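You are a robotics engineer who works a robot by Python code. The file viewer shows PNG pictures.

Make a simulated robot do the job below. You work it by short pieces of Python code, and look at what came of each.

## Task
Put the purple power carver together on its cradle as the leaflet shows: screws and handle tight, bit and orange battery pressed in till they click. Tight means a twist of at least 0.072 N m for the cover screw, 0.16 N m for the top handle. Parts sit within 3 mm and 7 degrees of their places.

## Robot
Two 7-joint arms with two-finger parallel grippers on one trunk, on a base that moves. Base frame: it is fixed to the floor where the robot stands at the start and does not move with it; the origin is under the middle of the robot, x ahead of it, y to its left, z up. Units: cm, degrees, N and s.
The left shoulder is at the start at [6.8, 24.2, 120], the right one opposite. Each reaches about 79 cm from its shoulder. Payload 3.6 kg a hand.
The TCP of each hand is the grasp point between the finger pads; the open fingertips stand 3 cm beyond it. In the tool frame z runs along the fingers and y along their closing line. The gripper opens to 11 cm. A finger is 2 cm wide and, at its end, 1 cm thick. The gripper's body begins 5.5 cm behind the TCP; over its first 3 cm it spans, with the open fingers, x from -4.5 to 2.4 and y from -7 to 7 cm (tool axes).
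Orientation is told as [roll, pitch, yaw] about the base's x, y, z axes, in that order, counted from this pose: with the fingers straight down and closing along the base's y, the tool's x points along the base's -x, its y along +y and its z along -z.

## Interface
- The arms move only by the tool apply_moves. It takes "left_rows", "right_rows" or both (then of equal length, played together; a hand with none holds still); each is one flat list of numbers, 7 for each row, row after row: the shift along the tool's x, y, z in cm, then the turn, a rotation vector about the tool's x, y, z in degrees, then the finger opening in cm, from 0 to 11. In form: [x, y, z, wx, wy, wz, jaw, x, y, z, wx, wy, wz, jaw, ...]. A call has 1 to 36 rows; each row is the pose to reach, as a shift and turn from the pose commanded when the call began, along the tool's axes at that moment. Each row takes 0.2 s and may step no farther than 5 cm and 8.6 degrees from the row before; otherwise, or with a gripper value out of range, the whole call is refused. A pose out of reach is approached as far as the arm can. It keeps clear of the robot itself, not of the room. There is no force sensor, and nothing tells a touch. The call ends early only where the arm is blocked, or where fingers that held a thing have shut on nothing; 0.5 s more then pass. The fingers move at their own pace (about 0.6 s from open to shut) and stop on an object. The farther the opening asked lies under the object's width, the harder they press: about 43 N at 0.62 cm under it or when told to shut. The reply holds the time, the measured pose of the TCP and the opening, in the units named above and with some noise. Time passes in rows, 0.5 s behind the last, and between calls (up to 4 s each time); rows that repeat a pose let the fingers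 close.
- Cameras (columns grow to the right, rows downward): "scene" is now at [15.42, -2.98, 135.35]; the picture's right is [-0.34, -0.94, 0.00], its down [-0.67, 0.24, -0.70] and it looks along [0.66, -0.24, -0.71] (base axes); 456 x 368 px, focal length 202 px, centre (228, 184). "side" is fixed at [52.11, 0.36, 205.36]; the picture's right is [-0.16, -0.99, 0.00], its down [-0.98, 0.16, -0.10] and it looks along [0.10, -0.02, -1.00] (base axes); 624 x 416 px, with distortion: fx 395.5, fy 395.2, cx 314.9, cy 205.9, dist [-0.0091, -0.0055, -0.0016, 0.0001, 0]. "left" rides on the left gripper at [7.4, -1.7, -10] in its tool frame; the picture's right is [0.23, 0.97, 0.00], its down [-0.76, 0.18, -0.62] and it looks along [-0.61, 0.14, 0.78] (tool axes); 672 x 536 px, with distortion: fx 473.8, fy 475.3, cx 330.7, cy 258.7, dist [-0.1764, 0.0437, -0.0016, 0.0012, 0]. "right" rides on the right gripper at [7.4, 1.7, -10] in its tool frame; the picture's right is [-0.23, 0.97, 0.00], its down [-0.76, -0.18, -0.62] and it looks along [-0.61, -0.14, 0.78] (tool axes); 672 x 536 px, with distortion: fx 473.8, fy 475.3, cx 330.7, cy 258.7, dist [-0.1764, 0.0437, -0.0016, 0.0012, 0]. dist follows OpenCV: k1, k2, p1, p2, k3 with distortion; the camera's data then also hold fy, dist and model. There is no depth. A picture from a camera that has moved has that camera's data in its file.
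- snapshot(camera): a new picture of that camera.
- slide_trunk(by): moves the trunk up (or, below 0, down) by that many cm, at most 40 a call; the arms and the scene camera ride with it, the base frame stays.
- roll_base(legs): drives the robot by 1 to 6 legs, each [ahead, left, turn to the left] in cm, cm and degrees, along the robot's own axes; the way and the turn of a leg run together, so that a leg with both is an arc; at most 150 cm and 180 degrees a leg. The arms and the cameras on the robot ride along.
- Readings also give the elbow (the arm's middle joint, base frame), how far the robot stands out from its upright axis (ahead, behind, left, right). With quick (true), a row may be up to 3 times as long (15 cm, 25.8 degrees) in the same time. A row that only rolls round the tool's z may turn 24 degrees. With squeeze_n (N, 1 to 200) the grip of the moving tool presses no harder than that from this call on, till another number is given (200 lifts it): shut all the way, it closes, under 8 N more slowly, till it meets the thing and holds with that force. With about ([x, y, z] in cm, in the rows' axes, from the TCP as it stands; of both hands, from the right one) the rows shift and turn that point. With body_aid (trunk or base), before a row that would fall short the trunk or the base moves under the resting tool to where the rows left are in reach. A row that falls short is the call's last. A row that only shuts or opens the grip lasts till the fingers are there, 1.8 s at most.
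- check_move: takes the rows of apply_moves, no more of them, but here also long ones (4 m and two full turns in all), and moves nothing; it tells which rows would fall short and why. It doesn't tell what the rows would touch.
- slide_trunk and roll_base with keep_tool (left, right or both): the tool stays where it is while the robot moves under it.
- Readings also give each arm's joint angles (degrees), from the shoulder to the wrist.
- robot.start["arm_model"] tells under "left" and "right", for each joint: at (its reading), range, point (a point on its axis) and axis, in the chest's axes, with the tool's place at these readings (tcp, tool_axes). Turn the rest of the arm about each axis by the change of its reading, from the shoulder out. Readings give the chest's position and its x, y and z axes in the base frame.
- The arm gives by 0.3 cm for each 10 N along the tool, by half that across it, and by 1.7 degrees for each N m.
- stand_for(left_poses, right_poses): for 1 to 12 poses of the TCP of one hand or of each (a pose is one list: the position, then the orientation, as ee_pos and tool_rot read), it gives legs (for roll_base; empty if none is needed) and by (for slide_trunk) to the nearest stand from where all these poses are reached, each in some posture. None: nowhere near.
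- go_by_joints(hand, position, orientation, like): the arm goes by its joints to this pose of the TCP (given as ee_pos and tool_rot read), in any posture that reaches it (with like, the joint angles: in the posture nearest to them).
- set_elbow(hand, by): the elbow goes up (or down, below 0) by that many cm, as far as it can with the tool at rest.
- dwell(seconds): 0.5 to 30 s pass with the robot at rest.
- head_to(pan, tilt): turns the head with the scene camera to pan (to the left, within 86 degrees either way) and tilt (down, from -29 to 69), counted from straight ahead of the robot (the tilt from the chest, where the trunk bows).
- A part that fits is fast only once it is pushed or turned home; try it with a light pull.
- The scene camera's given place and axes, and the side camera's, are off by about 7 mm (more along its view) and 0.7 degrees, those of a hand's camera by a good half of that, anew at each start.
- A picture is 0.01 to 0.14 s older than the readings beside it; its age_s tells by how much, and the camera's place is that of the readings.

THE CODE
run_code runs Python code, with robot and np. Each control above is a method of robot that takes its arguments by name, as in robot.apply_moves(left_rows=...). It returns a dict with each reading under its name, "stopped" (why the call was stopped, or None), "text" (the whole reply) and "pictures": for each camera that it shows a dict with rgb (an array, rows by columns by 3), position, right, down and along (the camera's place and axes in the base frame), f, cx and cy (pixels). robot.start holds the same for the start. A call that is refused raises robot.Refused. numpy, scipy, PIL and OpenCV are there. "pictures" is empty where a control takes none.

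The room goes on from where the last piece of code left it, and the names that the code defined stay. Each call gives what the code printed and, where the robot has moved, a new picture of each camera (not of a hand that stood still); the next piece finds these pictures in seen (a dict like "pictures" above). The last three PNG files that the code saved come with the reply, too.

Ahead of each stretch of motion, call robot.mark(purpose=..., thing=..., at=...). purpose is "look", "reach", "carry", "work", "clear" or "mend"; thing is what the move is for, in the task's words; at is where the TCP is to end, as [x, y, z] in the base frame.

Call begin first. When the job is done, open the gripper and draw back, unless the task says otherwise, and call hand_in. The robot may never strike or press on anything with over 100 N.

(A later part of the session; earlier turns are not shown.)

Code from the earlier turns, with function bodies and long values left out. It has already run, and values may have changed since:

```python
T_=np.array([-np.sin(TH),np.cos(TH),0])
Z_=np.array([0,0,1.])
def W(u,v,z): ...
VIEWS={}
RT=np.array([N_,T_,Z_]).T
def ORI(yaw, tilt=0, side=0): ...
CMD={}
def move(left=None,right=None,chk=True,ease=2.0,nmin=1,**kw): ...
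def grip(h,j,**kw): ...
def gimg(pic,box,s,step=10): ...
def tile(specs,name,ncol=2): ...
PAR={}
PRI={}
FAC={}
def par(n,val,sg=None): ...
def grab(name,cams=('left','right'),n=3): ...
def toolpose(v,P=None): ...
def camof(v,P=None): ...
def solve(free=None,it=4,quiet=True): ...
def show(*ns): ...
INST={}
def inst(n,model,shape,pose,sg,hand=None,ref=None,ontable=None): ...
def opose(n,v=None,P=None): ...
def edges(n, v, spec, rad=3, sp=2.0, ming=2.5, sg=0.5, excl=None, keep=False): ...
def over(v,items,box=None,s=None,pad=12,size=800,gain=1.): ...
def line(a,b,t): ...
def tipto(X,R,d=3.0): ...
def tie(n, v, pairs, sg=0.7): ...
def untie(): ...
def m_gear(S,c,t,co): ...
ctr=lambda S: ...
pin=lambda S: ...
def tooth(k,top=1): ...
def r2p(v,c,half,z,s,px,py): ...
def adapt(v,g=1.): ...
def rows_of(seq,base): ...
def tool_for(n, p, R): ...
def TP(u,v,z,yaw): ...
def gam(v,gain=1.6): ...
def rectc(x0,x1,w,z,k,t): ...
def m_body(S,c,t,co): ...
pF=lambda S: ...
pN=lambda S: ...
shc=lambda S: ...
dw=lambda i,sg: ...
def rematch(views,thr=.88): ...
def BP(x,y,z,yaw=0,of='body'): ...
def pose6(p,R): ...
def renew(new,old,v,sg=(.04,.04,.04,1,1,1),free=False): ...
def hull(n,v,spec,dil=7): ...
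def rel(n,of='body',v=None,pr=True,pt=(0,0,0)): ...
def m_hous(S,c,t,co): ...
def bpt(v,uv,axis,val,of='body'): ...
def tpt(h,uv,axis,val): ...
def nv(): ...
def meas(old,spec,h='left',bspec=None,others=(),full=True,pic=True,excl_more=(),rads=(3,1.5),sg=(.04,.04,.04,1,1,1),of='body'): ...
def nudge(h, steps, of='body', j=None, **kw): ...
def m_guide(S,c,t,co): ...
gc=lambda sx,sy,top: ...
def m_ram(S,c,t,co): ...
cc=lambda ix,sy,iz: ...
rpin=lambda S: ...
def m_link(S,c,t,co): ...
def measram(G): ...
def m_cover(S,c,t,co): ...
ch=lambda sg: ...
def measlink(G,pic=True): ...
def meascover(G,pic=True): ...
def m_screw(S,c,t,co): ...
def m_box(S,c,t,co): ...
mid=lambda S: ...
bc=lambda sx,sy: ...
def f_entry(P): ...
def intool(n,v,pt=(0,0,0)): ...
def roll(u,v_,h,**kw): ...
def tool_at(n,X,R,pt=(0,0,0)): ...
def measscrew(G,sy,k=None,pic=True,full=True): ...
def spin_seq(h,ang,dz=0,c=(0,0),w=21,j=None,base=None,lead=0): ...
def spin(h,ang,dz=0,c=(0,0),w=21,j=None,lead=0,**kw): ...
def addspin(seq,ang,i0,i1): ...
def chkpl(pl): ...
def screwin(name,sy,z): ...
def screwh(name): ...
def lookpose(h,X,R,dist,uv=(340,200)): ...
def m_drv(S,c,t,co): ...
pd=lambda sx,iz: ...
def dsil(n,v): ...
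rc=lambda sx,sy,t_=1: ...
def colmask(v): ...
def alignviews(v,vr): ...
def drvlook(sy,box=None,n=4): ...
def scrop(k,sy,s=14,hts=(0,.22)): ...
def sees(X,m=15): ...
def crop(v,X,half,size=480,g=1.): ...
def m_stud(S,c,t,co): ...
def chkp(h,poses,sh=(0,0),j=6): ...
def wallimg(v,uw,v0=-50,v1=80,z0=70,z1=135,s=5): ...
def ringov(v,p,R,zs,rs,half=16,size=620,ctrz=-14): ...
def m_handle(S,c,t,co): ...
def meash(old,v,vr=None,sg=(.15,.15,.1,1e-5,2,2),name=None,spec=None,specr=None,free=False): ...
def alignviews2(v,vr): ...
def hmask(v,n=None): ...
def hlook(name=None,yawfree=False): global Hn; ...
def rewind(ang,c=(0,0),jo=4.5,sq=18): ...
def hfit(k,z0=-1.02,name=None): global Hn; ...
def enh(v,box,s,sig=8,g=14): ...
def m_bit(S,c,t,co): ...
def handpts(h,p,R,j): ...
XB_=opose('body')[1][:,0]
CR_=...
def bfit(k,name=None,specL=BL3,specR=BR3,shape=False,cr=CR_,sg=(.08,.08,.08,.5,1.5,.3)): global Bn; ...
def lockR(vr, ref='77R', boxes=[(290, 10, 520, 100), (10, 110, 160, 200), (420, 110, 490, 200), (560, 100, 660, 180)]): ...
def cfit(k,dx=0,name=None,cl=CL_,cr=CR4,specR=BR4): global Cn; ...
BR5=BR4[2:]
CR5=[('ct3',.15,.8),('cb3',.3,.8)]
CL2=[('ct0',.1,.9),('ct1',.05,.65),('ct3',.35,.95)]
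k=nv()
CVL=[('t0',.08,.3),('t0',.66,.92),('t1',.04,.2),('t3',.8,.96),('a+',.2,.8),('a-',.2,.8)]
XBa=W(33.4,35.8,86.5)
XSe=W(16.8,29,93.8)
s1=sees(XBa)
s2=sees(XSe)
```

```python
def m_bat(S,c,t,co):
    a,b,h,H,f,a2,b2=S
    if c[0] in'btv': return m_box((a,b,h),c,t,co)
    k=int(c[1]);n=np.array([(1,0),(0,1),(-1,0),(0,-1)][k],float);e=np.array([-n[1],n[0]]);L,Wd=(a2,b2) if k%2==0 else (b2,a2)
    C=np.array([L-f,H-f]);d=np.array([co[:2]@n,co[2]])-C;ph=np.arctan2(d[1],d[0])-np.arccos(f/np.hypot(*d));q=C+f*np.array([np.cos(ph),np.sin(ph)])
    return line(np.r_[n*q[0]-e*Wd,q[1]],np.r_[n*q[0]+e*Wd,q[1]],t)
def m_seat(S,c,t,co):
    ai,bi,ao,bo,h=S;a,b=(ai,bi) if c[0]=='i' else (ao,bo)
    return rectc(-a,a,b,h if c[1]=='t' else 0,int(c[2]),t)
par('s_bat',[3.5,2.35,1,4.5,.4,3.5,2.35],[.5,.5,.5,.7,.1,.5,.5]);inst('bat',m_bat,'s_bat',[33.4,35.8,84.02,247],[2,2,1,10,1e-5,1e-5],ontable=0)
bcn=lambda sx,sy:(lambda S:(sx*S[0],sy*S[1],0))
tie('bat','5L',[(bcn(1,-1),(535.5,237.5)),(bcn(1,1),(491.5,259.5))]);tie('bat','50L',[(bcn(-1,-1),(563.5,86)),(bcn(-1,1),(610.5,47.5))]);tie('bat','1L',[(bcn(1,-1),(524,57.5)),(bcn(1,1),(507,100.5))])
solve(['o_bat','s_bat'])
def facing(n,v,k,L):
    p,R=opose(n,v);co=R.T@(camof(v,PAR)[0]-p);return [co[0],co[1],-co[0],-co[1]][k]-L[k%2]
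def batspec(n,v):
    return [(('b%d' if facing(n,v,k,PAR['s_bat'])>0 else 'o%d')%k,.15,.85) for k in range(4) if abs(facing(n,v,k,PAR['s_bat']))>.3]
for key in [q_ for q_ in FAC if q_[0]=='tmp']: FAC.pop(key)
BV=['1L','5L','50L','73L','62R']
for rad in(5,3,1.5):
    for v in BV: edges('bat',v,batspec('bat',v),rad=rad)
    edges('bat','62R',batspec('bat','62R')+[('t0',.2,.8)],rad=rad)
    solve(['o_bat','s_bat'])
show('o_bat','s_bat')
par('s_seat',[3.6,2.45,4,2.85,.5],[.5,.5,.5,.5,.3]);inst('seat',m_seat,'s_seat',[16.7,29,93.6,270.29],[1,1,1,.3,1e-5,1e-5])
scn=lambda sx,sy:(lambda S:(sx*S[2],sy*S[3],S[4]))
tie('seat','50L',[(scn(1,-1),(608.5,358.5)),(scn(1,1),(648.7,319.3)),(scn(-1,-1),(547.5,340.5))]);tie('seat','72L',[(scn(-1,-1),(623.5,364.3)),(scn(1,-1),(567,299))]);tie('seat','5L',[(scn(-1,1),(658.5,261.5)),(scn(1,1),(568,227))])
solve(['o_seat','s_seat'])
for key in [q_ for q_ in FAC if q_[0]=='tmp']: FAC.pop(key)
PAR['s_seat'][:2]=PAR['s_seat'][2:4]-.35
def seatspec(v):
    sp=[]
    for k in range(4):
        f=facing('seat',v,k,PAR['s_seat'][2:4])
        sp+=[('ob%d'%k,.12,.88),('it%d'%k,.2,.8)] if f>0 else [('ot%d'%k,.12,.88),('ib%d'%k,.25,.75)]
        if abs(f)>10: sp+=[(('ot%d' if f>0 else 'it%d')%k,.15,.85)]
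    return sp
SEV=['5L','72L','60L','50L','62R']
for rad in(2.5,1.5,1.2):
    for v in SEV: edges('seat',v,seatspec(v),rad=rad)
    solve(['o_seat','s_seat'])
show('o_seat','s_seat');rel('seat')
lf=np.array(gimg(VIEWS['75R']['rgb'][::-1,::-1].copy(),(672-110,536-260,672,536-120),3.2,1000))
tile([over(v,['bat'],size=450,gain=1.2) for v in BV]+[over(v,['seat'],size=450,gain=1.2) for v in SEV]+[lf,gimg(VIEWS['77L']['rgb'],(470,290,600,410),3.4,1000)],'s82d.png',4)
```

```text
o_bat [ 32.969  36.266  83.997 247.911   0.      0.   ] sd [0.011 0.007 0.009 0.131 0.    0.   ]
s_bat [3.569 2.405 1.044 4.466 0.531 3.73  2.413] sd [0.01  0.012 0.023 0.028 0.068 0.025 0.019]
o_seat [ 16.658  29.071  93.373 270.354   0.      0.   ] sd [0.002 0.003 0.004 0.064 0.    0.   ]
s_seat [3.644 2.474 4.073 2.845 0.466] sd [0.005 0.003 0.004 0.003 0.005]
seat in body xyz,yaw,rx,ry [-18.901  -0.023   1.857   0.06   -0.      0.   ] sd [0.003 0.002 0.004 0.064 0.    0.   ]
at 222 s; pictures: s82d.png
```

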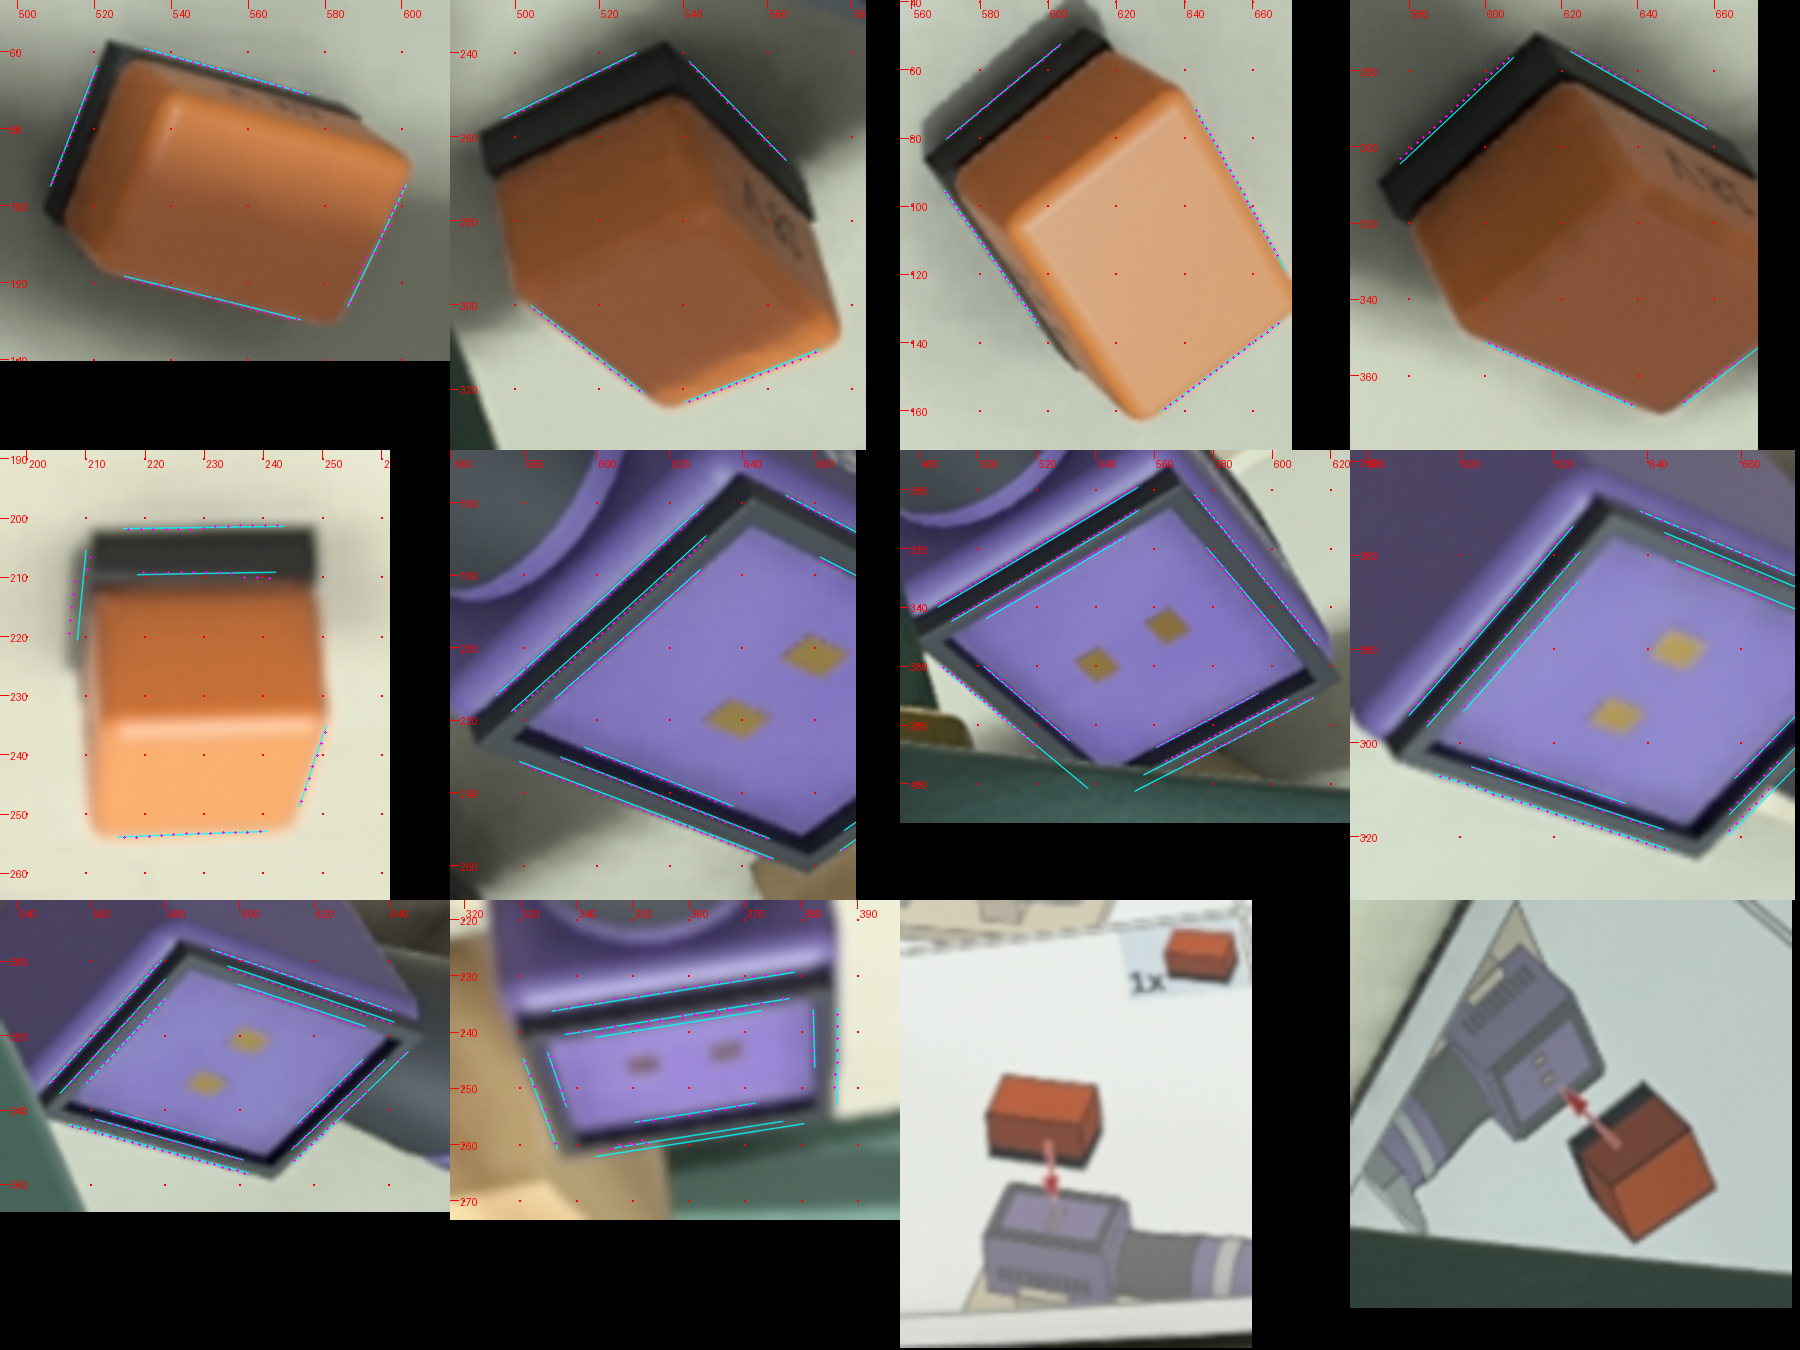

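```python
r=nudge('left',[(-.2,0,-.01),(-.36,0,-.02)])
p0=CMD['left'][0];pg_=BP(0,0,4.15,of='bat')[0];Rg_=ORI(PAR['o_bat'][3],0)
robot.mark(purpose='clear',thing='bit',at=[float(x) for x in p0+Z_*6])
grip('left',4,quiet=True)
robot.mark(purpose='reach',thing='orange battery',at=[float(x) for x in pg_])
r=move(left=[dict(p=p0+Z_*7.5,v=2.6,b=2.5),dict(p=W(26.5,10,104),R=ORI(262),j=5,b=6),dict(p=pg_+Z_*9-T_*1,R=Rg_,j=8,b=3),dict(p=pg_+Z_*5,v=2.5)])
k=nv();grab(k,n=4);print(k)
for rad in(4,2,1.5):
    edges('bat',k+'L',batspec('bat',k+'L'),rad=rad);solve(['o_bat','s_bat','dv_'+k+'L'])
show('o_bat','s_bat','dv_'+k+'L');print(intool('bat',k+'L'))
tile([over(k+'L',['bat'],size=700,gain=1.2),gimg(gam(k+'R',1.5),(200,120,420,230),5)],'s83.png')
```

```text
t 222.9 stopped None chest z 120.19
  NOTE left joints allow a turn about the tool's z of [330.0, -30.0]
  left uvz [16.85 -5.2  94.85] yts [-90.2   -0.16   0.45] err [-0.04 -0.11 -0.09] rerr [ 0.16 -0.05 -0.05] w 1.29 q [93.6, -4.0, -96.2, 71.6, -123.4, 100.3, 159.5] elbow [ 18.68  23.49 117.43]
check 17 rows: every row is in reach
t 227.3 stopped None chest z 120.18
  NOTE left joints allow a turn about the tool's z of [280.0, -70.0]
  left uvz [33.02 36.43 93.1 ] yts [-112.2     0.23   -0.15] err [ 0.05  0.16 -0.05] rerr [-0.15  0.23 -0.11] w 7.83 q [97.1, 67.7, -103.8, 105.7, -120.9, 90.9, 104.0] elbow [ 17.92  59.93 119.23]
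83
o_bat [ 32.938  36.263  83.979 247.874   0.      0.   ] sd [0.007 0.006 0.009 0.066 0.    0.   ]
s_bat [3.518 2.373 1.045 4.547 0.667 3.695 2.462] sd [0.009 0.009 0.024 0.026 0.06  0.023 0.008]
dv_83L [ 0.043  0.148  0.269  0.05  -0.026  0.004] sd [0.009 0.015 0.021 0.049 0.049 0.047]
[-0.3   0.06  9.39]
at 227 s; pictures: scene, left, side
```

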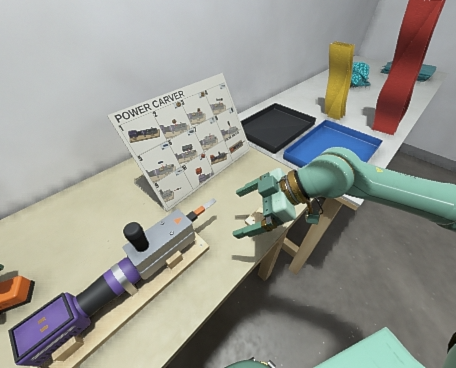

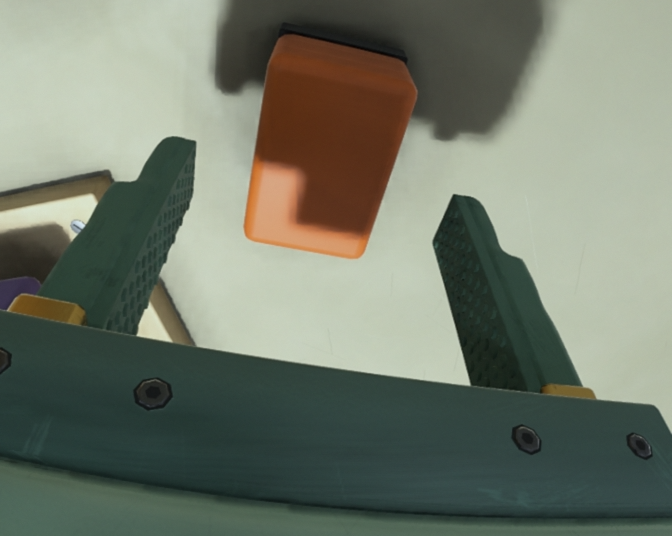

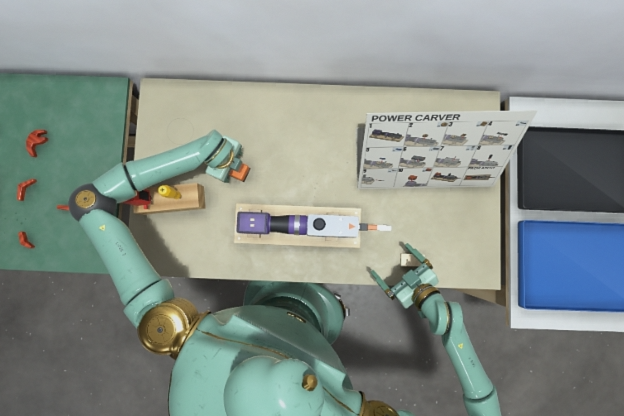

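```python
im0=over('83L',['bat'],size=600,gain=1.3)
print(lockR('83R'))
inst('chuckF',m_ram,'s_chuck',PAR['o_chuck'],[.03,.3,.1,.1,.2,.3])
tile([im0,gimg(gam('83L',1.6),(260,10,430,90),5),over('83R',[('chuckF',CR_)],box=(290,140,400,200),size=880,gain=1.6),over('77R',[('chuckF',CR_)],box=(290,140,400,200),size=880,gain=1.6)],'s83b.png')
```

```text
2
at 227 s; pictures: s83b.png
```

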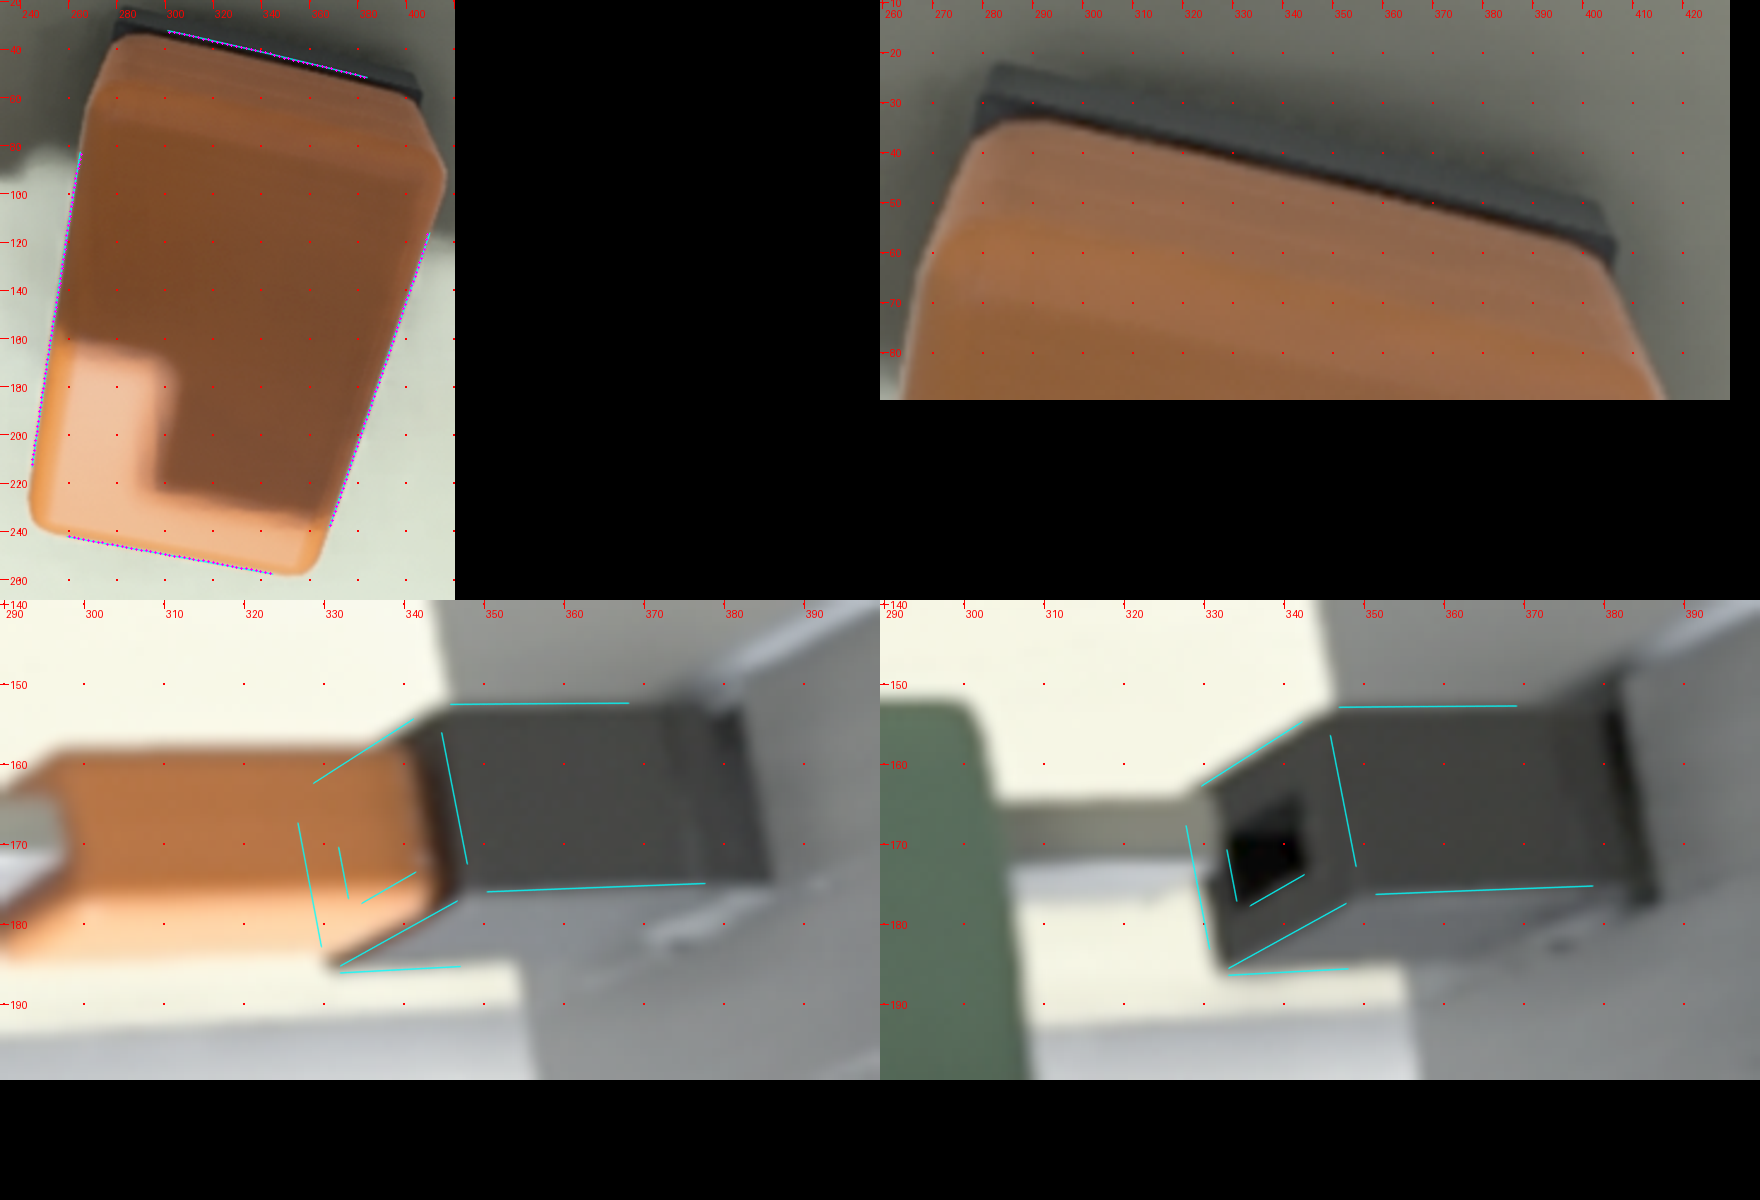

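```python
v='83L';FAC.pop(('e','bat',v));PAR['dv_'+v][:]=0
tie('bat',v,[(bcn(-1,-1),(282.5,22)),(bcn(-1,1),(403.5,50))]);solve(['o_bat','s_bat','dv_'+v]);FAC.pop(('tmp','bat',v))
BT=[('b2',.05,.95),('t2',.1,.9),('v2',.15,.85),('v3',.15,.85),('o0',.15,.85),('o1',.15,.85),('o3',.15,.85)]
for rad in(2,1.5):
    edges('bat',v,BT,rad=rad,ming=1.5);solve(['o_bat','s_bat','dv_'+v])
show('o_bat','s_bat','dv_'+v);print(intool('bat',v));im0=over(v,['bat'],size=700,gain=1.3)
assert abs(PAR['dv_'+v][:3]).max()<.2
adapt(v,.8);pg_=BP(0,0,4.15,of='bat')[0];Rg_=ORI(PAR['o_bat'][3],0)
r=move(left=[dict(p=pg_,R=Rg_,j=6.6,v=2)]);r=grip('left',0)
k=nv();grab(k,('left',),n=4);v=k+'L'
An='bat@'+k;renew(An,'bat',v,(.15,.15,.04,1,.2,.2))
for rad in(3,2,1.5):
    edges(An,v,BT,rad=rad,ming=1.5);solve(['o_'+An])
INST[An]=INST[An][:2]+('left',v);print(intool(An,v),intool(An,v,(3.5,0,0)))
tile([im0,over(v,[An],size=700,gain=1.3)],'s84.png')
```

```text
o_bat [ 32.959  36.271  83.993 247.923   0.      0.   ] sd [0.006 0.006 0.008 0.063 0.    0.   ]
s_bat [3.573 2.389 1.104 4.461 0.481 3.714 2.409] sd [0.009 0.007 0.017 0.026 0.056 0.021 0.007]
dv_83L [-0.041 -0.063  0.03  -0.027  0.    -0.002] sd [0.008 0.013 0.019 0.048 0.048 0.047]
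[-0.06  0.02  9.13]
check 5 rows: every row is in reach
t 228.7 stopped None chest z 120.19
  NOTE left joints allow a turn about the tool's z of [280.0, -70.0]
  left uvz [33.12 36.31 88.05] yts [-112.07   -0.03   -0.15] err [ 0.16  0.03 -0.1 ] rerr [0.09 0.13 0.01] w 6.77 q [92.0, 65.0, -106.8, 102.1, -120.8, 82.1, 107.9] elbow [ 18.5   58.91 117.49]
t 229.8 stopped None chest z 120.19
  NOTE left joints allow a turn about the tool's z of [280.0, -70.0]
  left uvz [33.18 36.26 87.95] yts [-112.14   -0.02   -0.14] err [ 0.22 -0.01 -0.19] rerr [ 0.07  0.12 -0.06] w 4.8 q [91.9, 64.8, -106.7, 102.0, -120.8, 82.1, 107.9] elbow [ 18.5   58.91 117.72]
[-0.08 -0.2   3.97] [-3.58 -0.21  3.95]
at 230 s; pictures: scene, left, side, s84.png
```

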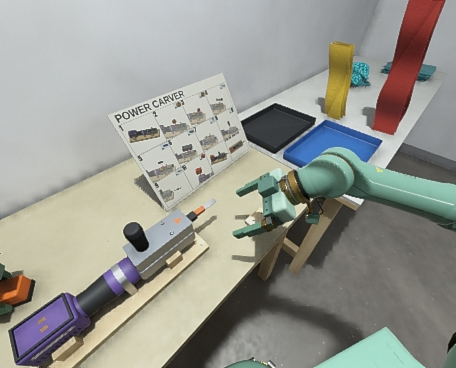

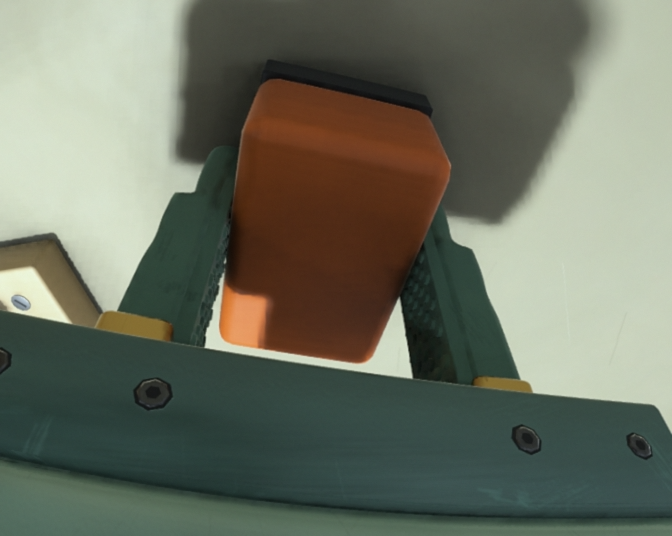

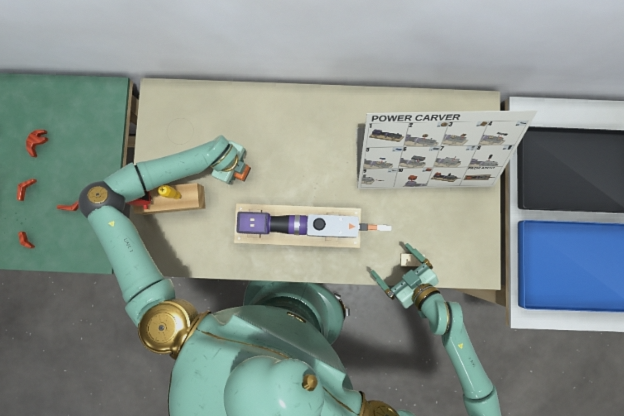

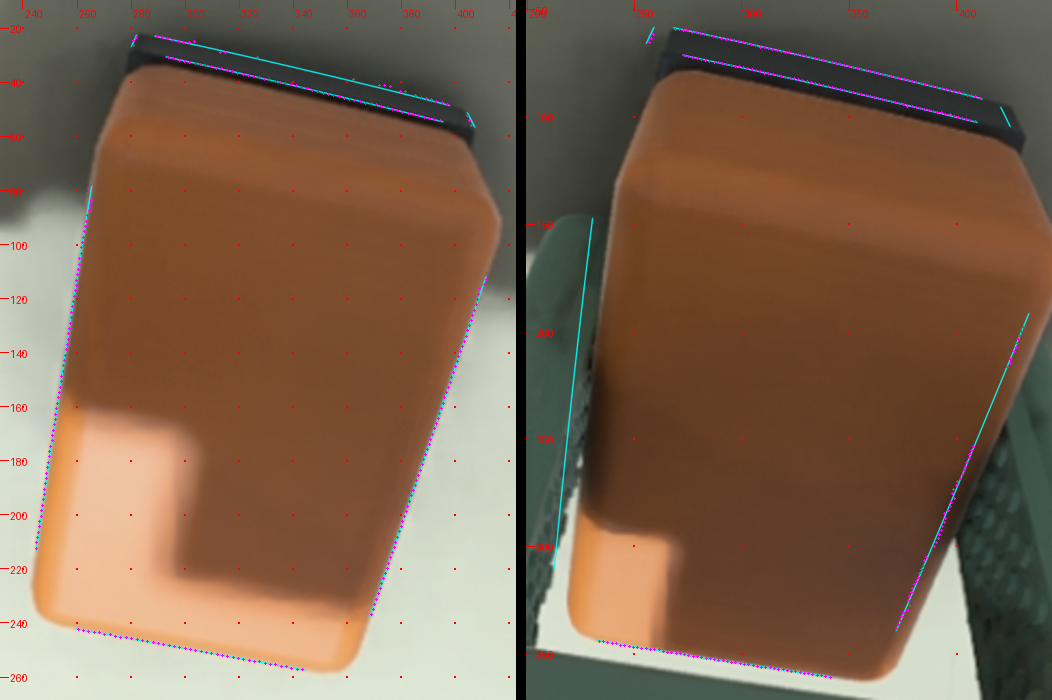

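```python
tp,tR=toolpose(v);PAR['o_'+An][:3]+=RT.T@(tR[:,1]*.2);PRI['o_'+An][0][:]=PAR['o_'+An]
for rad in(3,2,1.5):
    edges(An,v,BT,rad=rad,ming=1.5);solve(['o_'+An])
print(intool(An,v),intool(An,v,(3.5,0,0)))
pS,RS=opose('seat');Rq=ORI(270.3,0);pq=tool_at(An,pS+Z_*1.05,Rq);p0=CMD['left'][0]
robot.mark(purpose='carry',thing='orange battery',at=[float(x) for x in pq-Z_*1.05])
r=move(left=[dict(p=p0+Z_*3,v=2,b=1),dict(p=W(29,34,100.8),R=ORI(255),b=4,v=3.5),dict(p=pq+Z_*2,R=Rq,b=1.6,v=3.5),dict(p=pq,v=1)])
k=nv();grab(k,n=5);print(k)
```

```text
[-0.09  0.01  3.97] [-3.59 -0.    3.94]
check 12 rows: every row is in reach
t 232.5 stopped None chest z 120.4
  NOTE left joints allow a turn about the tool's z of [340.0, -40.0]
  left uvz [16.64 29.03 98.25] yts [-89.82   0.01   0.11] err [-0.01 -0.13 -0.14] rerr [-0.01 -0.11 -0.12] w 4.8 q [99.1, 62.5, -98.5, 139.2, -127.0, 102.4, 159.9] elbow [ 19.43  57.84 120.32]
85
at 233 s; pictures: scene, left, side
```

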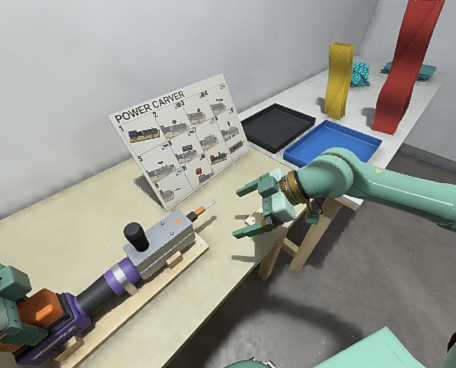

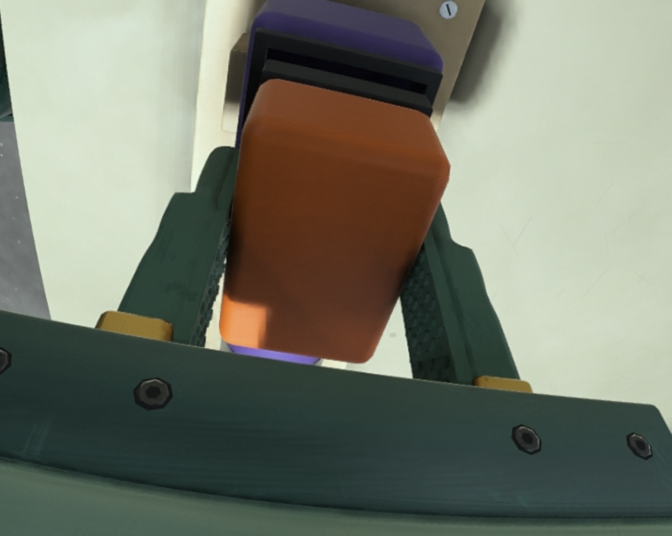

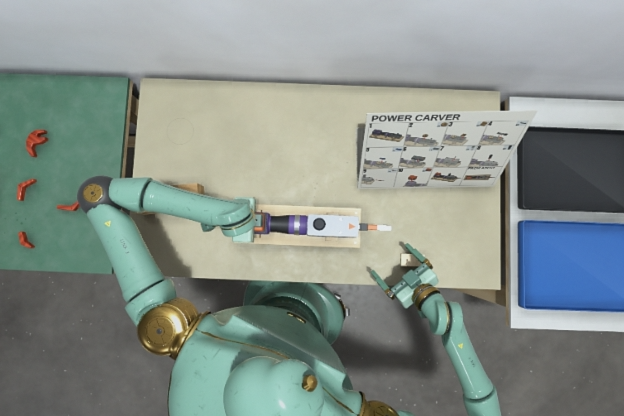

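```python
SL=[('ob2',.05,.95),('ot2',.05,.95),('it2',.05,.95),('ot3',.01,.2),('ot1',.88,.99),('it3',.005,.04),('it1',.96,.995)]
SR=[('ob3',.25,.95),('ot3',.25,.95),('ob0',.05,.5),('ot0',.05,.5)];AR=[('b3',.1,.9),('t3',.1,.9),('b0',.05,.6),('t0',.05,.6),('v0',.1,.9)]
tile([over('85L',[('seat',SL),(An,BT)],box=(230,10,460,140),size=1150,gain=2.),gimg(gam('85L',2.),(230,10,460,140),5),over('85R',[('seat',SR),(An,AR)],box=(570,130,672,230),size=650,gain=1.8)],'s85.png',1)
```

```text
at 233 s; pictures: s85.png
```

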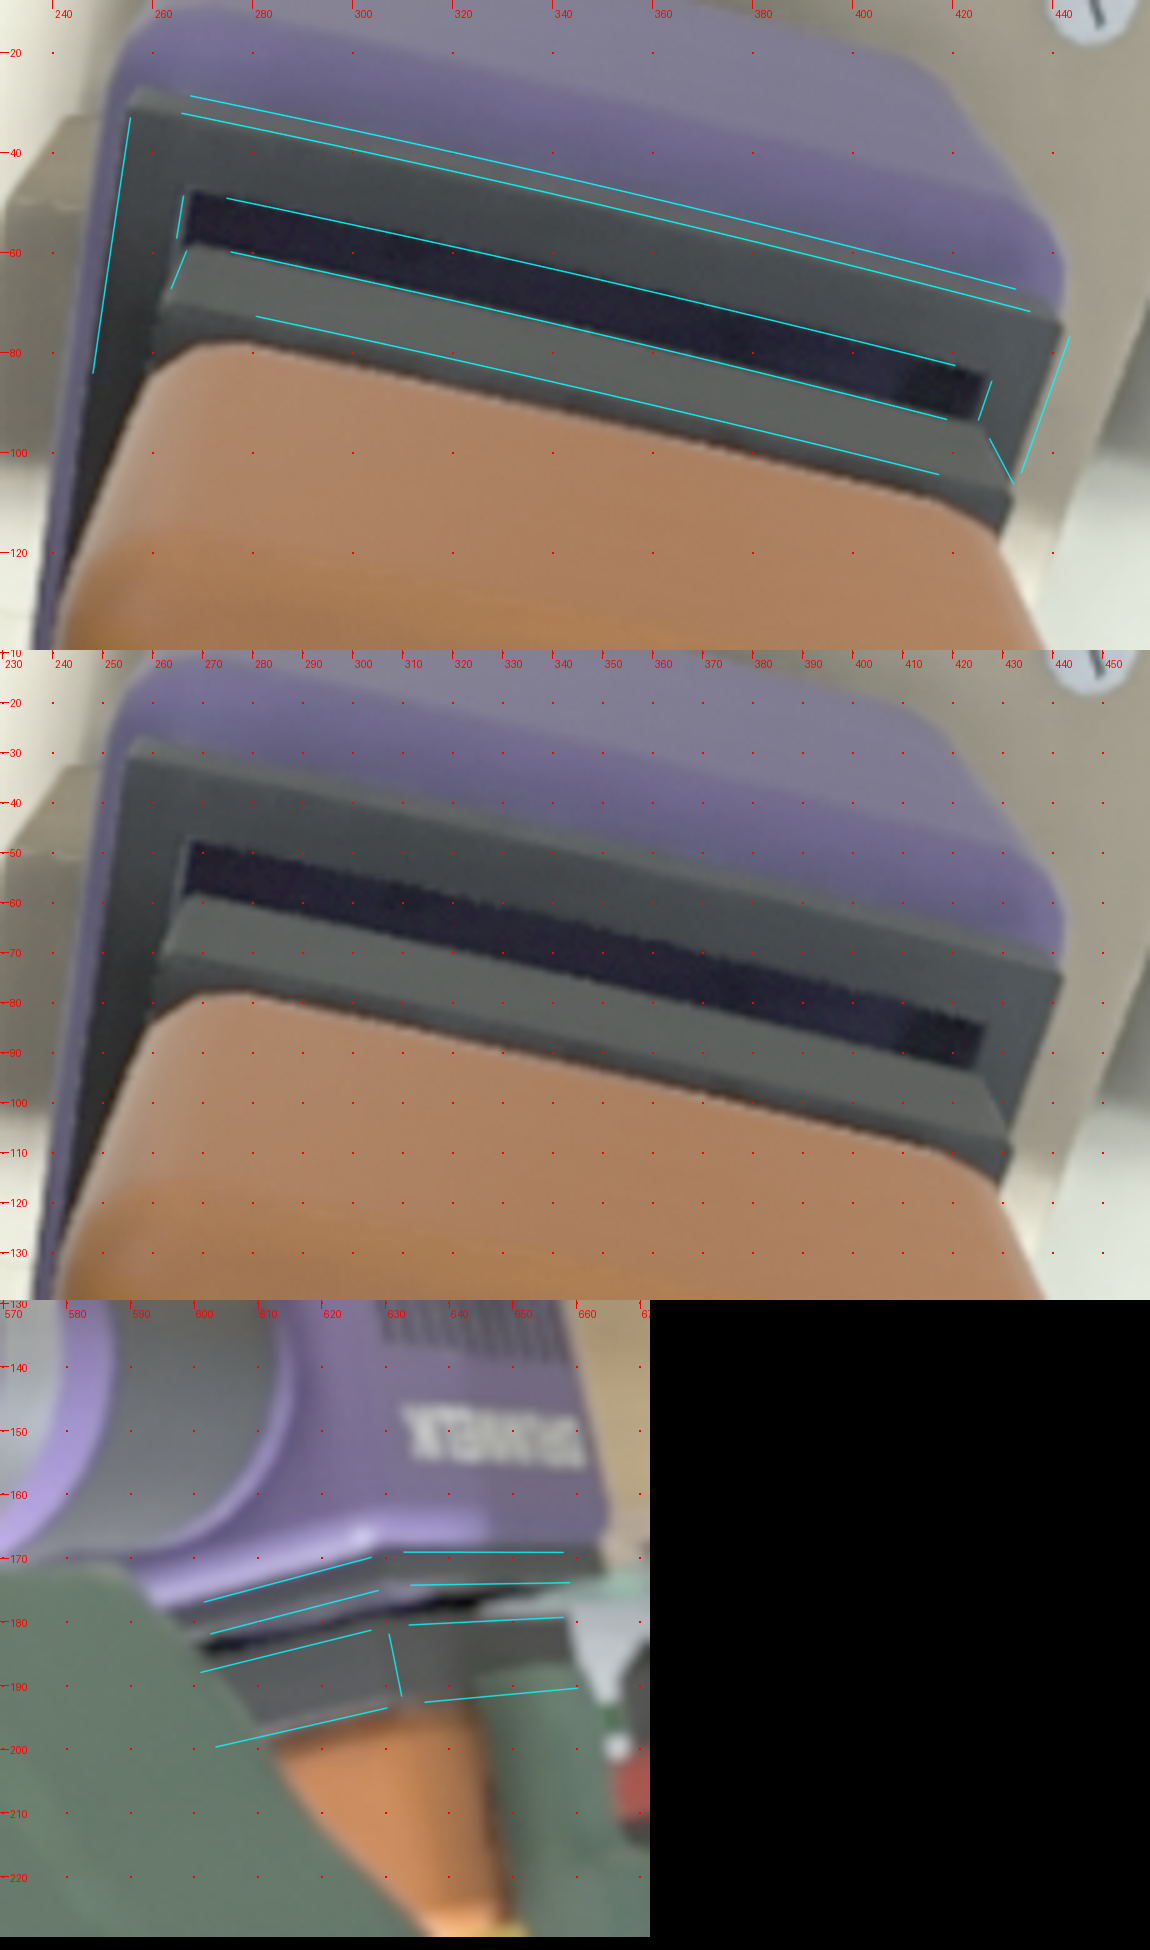

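```python
def afit(k,name=None,sl=SL,bt=BT,shape=False):
    global An
    v=k+'L';n='bat@'+k;renew(n,An,v,(.03,.03,.03,.2,.3,.3));An=n
    for rad in(3,2,1.3):
        edges('seat',v,sl,rad=rad,ming=1.2);edges(n,v,bt,rad=min(rad,2),ming=1.2);solve(['dv_'+v,'o_'+n]+(['s_seat','o_seat','s_bat'] if shape else []))
    r_=rel(n,'seat',v);rel(n,'seat',v,pt=(-PAR['s_bat'][0],0,0));tp,tR=toolpose(v)
    with np.printoptions(precision=3,suppress=True): print('in tool',intool(n,v),'tool-cmd',opose('seat')[1].T@(tp-VIEWS[v]['cmd'][0]),'dv',PAR['dv_'+v])
    if name: tile([over(v,['seat',n],box=(230,10,460,140),size=1000,gain=2.),over(k+'R',[('seat',SR),(n,AR)],box=(570,130,672,230),size=560,gain=1.8)],name)
    return r_
e=afit('85','s85b.png',shape=True);show('s_seat','s_bat','o_seat')
```

```text
bat@85 in seat xyz,yaw,rx,ry [ 0.105  0.015  0.955 -0.254 -0.11   0.087] sd [0.006 0.007 0.014 0.069 0.126 0.123]
bat@85 in seat xyz,yaw,rx,ry [-3.467  0.031  0.96  -0.254 -0.11   0.087] sd [0.006 0.006 0.017 0.069 0.126 0.123]
in tool [-0.07  -0.007  3.947] tool-cmd [ 0.117  0.022 -0.129] dv [ 0.033  0.003  0.009 -0.05   0.001 -0.003]
s_seat [3.658 2.473 4.064 2.84  0.487] sd [0.003 0.003 0.003 0.002 0.004]
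s_bat [3.573 2.384 1.105 4.449 0.458 3.71  2.409] sd [0.001 0.003 0.006 0.016 0.025 0.007 0.002]
o_seat [ 16.657  29.072  93.359 270.348   0.      0.   ] sd [0.002 0.003 0.003 0.045 0.    0.   ]
at 233 s; pictures: s85b.png
```

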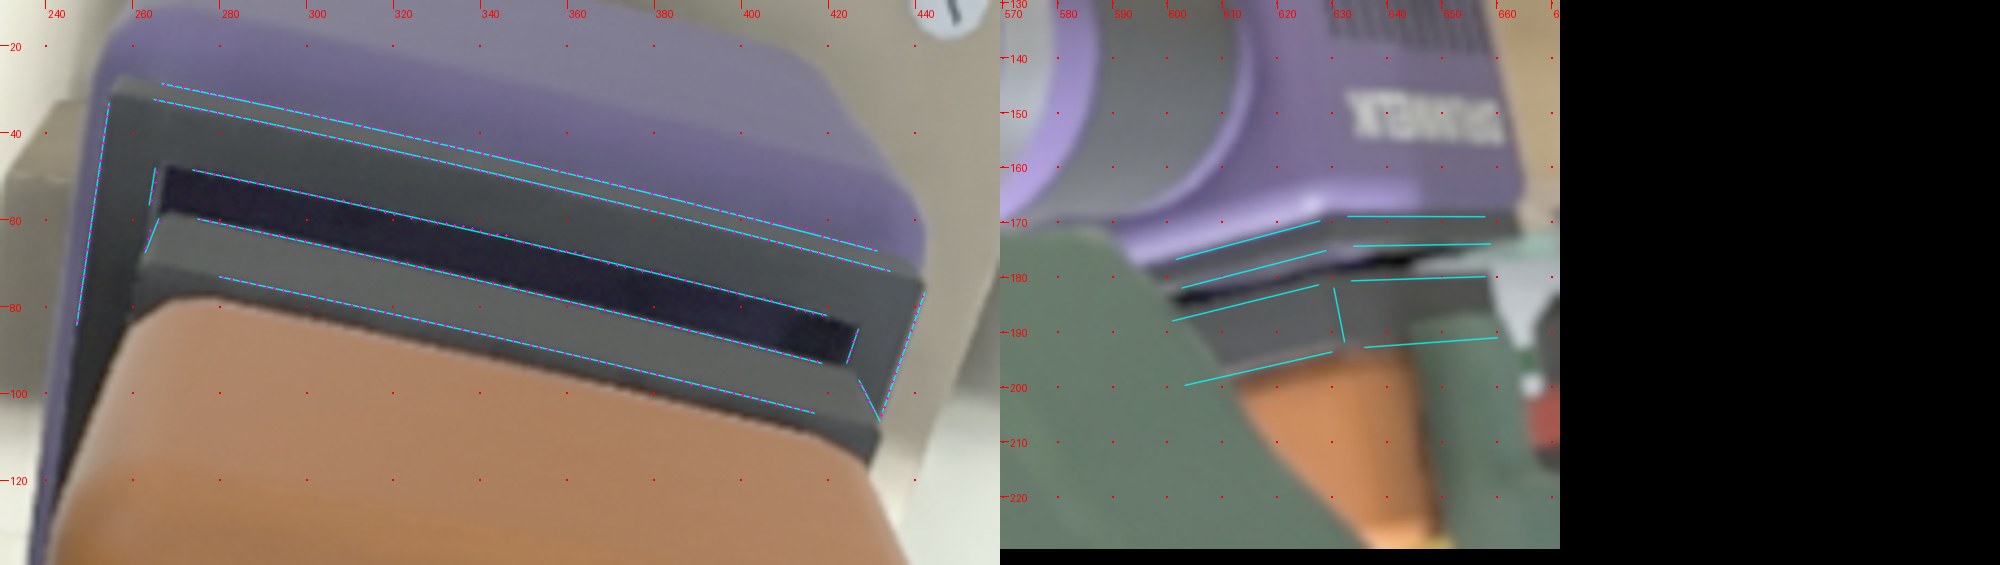

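```python
r=nudge('left',[(-.08,-.01,-.15,.2),(-.08,-.01,-.4,.2),(-.08,-.01,-.65,.2),(-.08,-.01,-.85,.2)])
k=nv();grab(k,n=4)
SL2=SL[:5];BT2=BT[1:]
e=afit(k,'s86.png',SL2,BT2)
```

```text
t 233.8 stopped None chest z 120.39
  NOTE left joints allow a turn about the tool's z of [340.0, -10.0]
  left uvz [16.69 29.17 97.52] yts [-89.32  -0.04   0.03] err [ 0.05 -0.07 -0.02] rerr [ 0.04 -0.03  0.18] w 4.8 q [97.9, 62.5, -98.9, 139.1, -128.1, 101.6, 160.7] elbow [ 19.38  57.77 119.74]
bat@86 in seat xyz,yaw,rx,ry [-0.011 -0.026  0.198  0.228 -0.149  0.134] sd [0.007 0.007 0.012 0.076 0.126 0.148]
bat@86 in seat xyz,yaw,rx,ry [-3.583 -0.04   0.207  0.228 -0.149  0.134] sd [0.007 0.006 0.017 0.076 0.126 0.148]
in tool [-0.071 -0.006  3.94 ] tool-cmd [ 0.083 -0.005 -0.043] dv [-0.056 -0.007 -0.02  -0.061 -0.001 -0.045]
at 234 s; pictures: scene, left, side, s86.png
```

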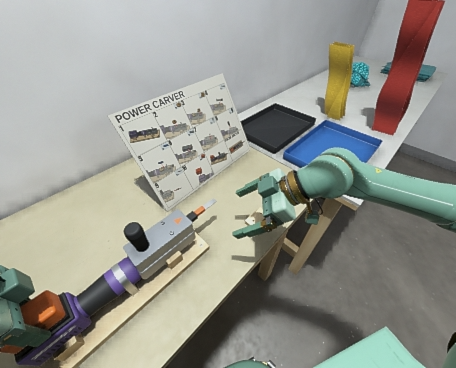

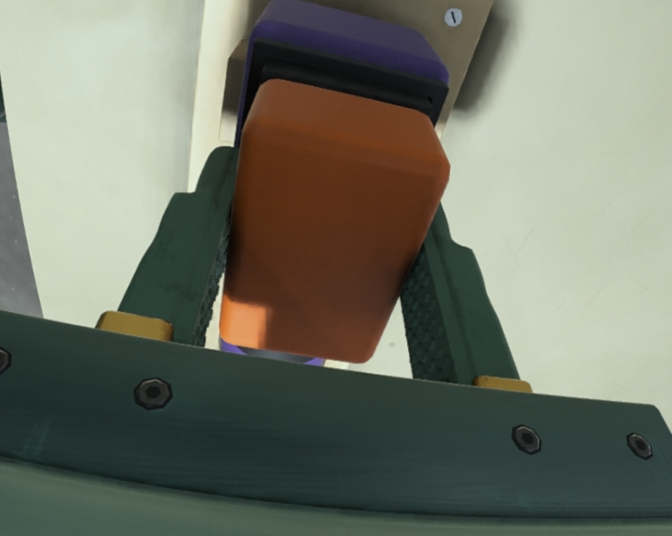

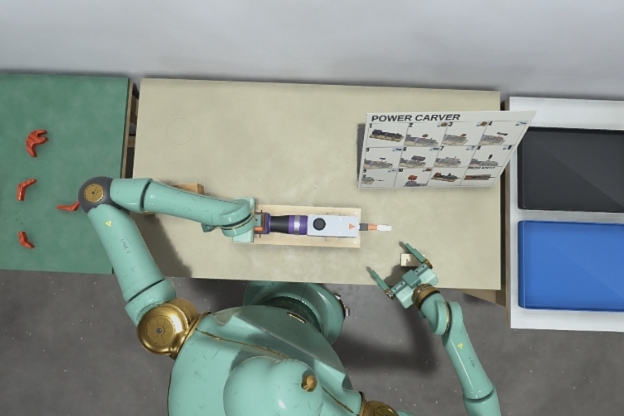

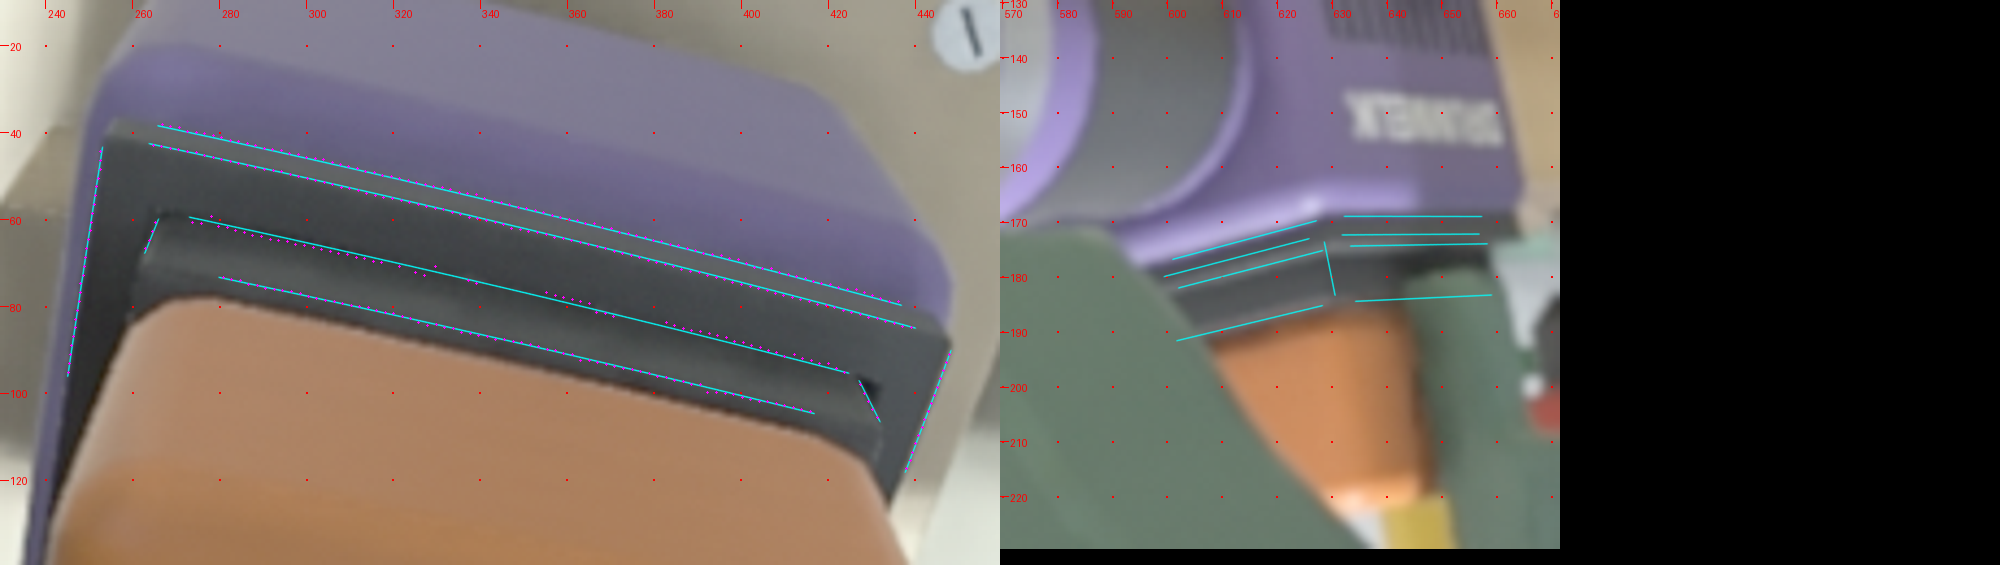

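```python
robot.mark(purpose='work',thing='orange battery, pressed in till it clicks',at=[float(x) for x in CMD['left'][0]-Z_*.25])
r=nudge('left',[(0,0,-.3),(0,0,-.6),(0,0,-.85),(0,0,-1.05)])
k=nv();grab(k,n=4);SL3=SL[:2]+SL[3:5]
e=afit(k,'s87.png',SL3,BT2)
```

```text
t 234.8 stopped None chest z 120.37
  NOTE left joints allow a turn about the tool's z of [350.0, -10.0]
  left uvz [16.74 29.17 97.43] yts [-89.28  -0.11   0.03] err [ 0.1  -0.06  0.94] rerr [ 0.11 -0.03  0.22] w 4.8 q [97.5, 62.5, -98.9, 138.7, -128.2, 101.5, 160.5] elbow [ 19.37  57.59 119.92]
bat@87 in seat xyz,yaw,rx,ry [-0.032  0.096  0.059  0.278 -0.264  0.254] sd [0.008 0.007 0.016 0.076 0.126 0.149]
bat@87 in seat xyz,yaw,rx,ry [-3.604  0.079  0.075  0.278 -0.264  0.254] sd [0.008 0.006 0.02  0.076 0.126 0.149]
in tool [-0.073 -0.009  3.934] tool-cmd [0.063 0.12  0.862] dv [ 0.024 -0.003 -0.079 -0.082  0.015 -0.019]
at 235 s; pictures: scene, side, s87.png
```

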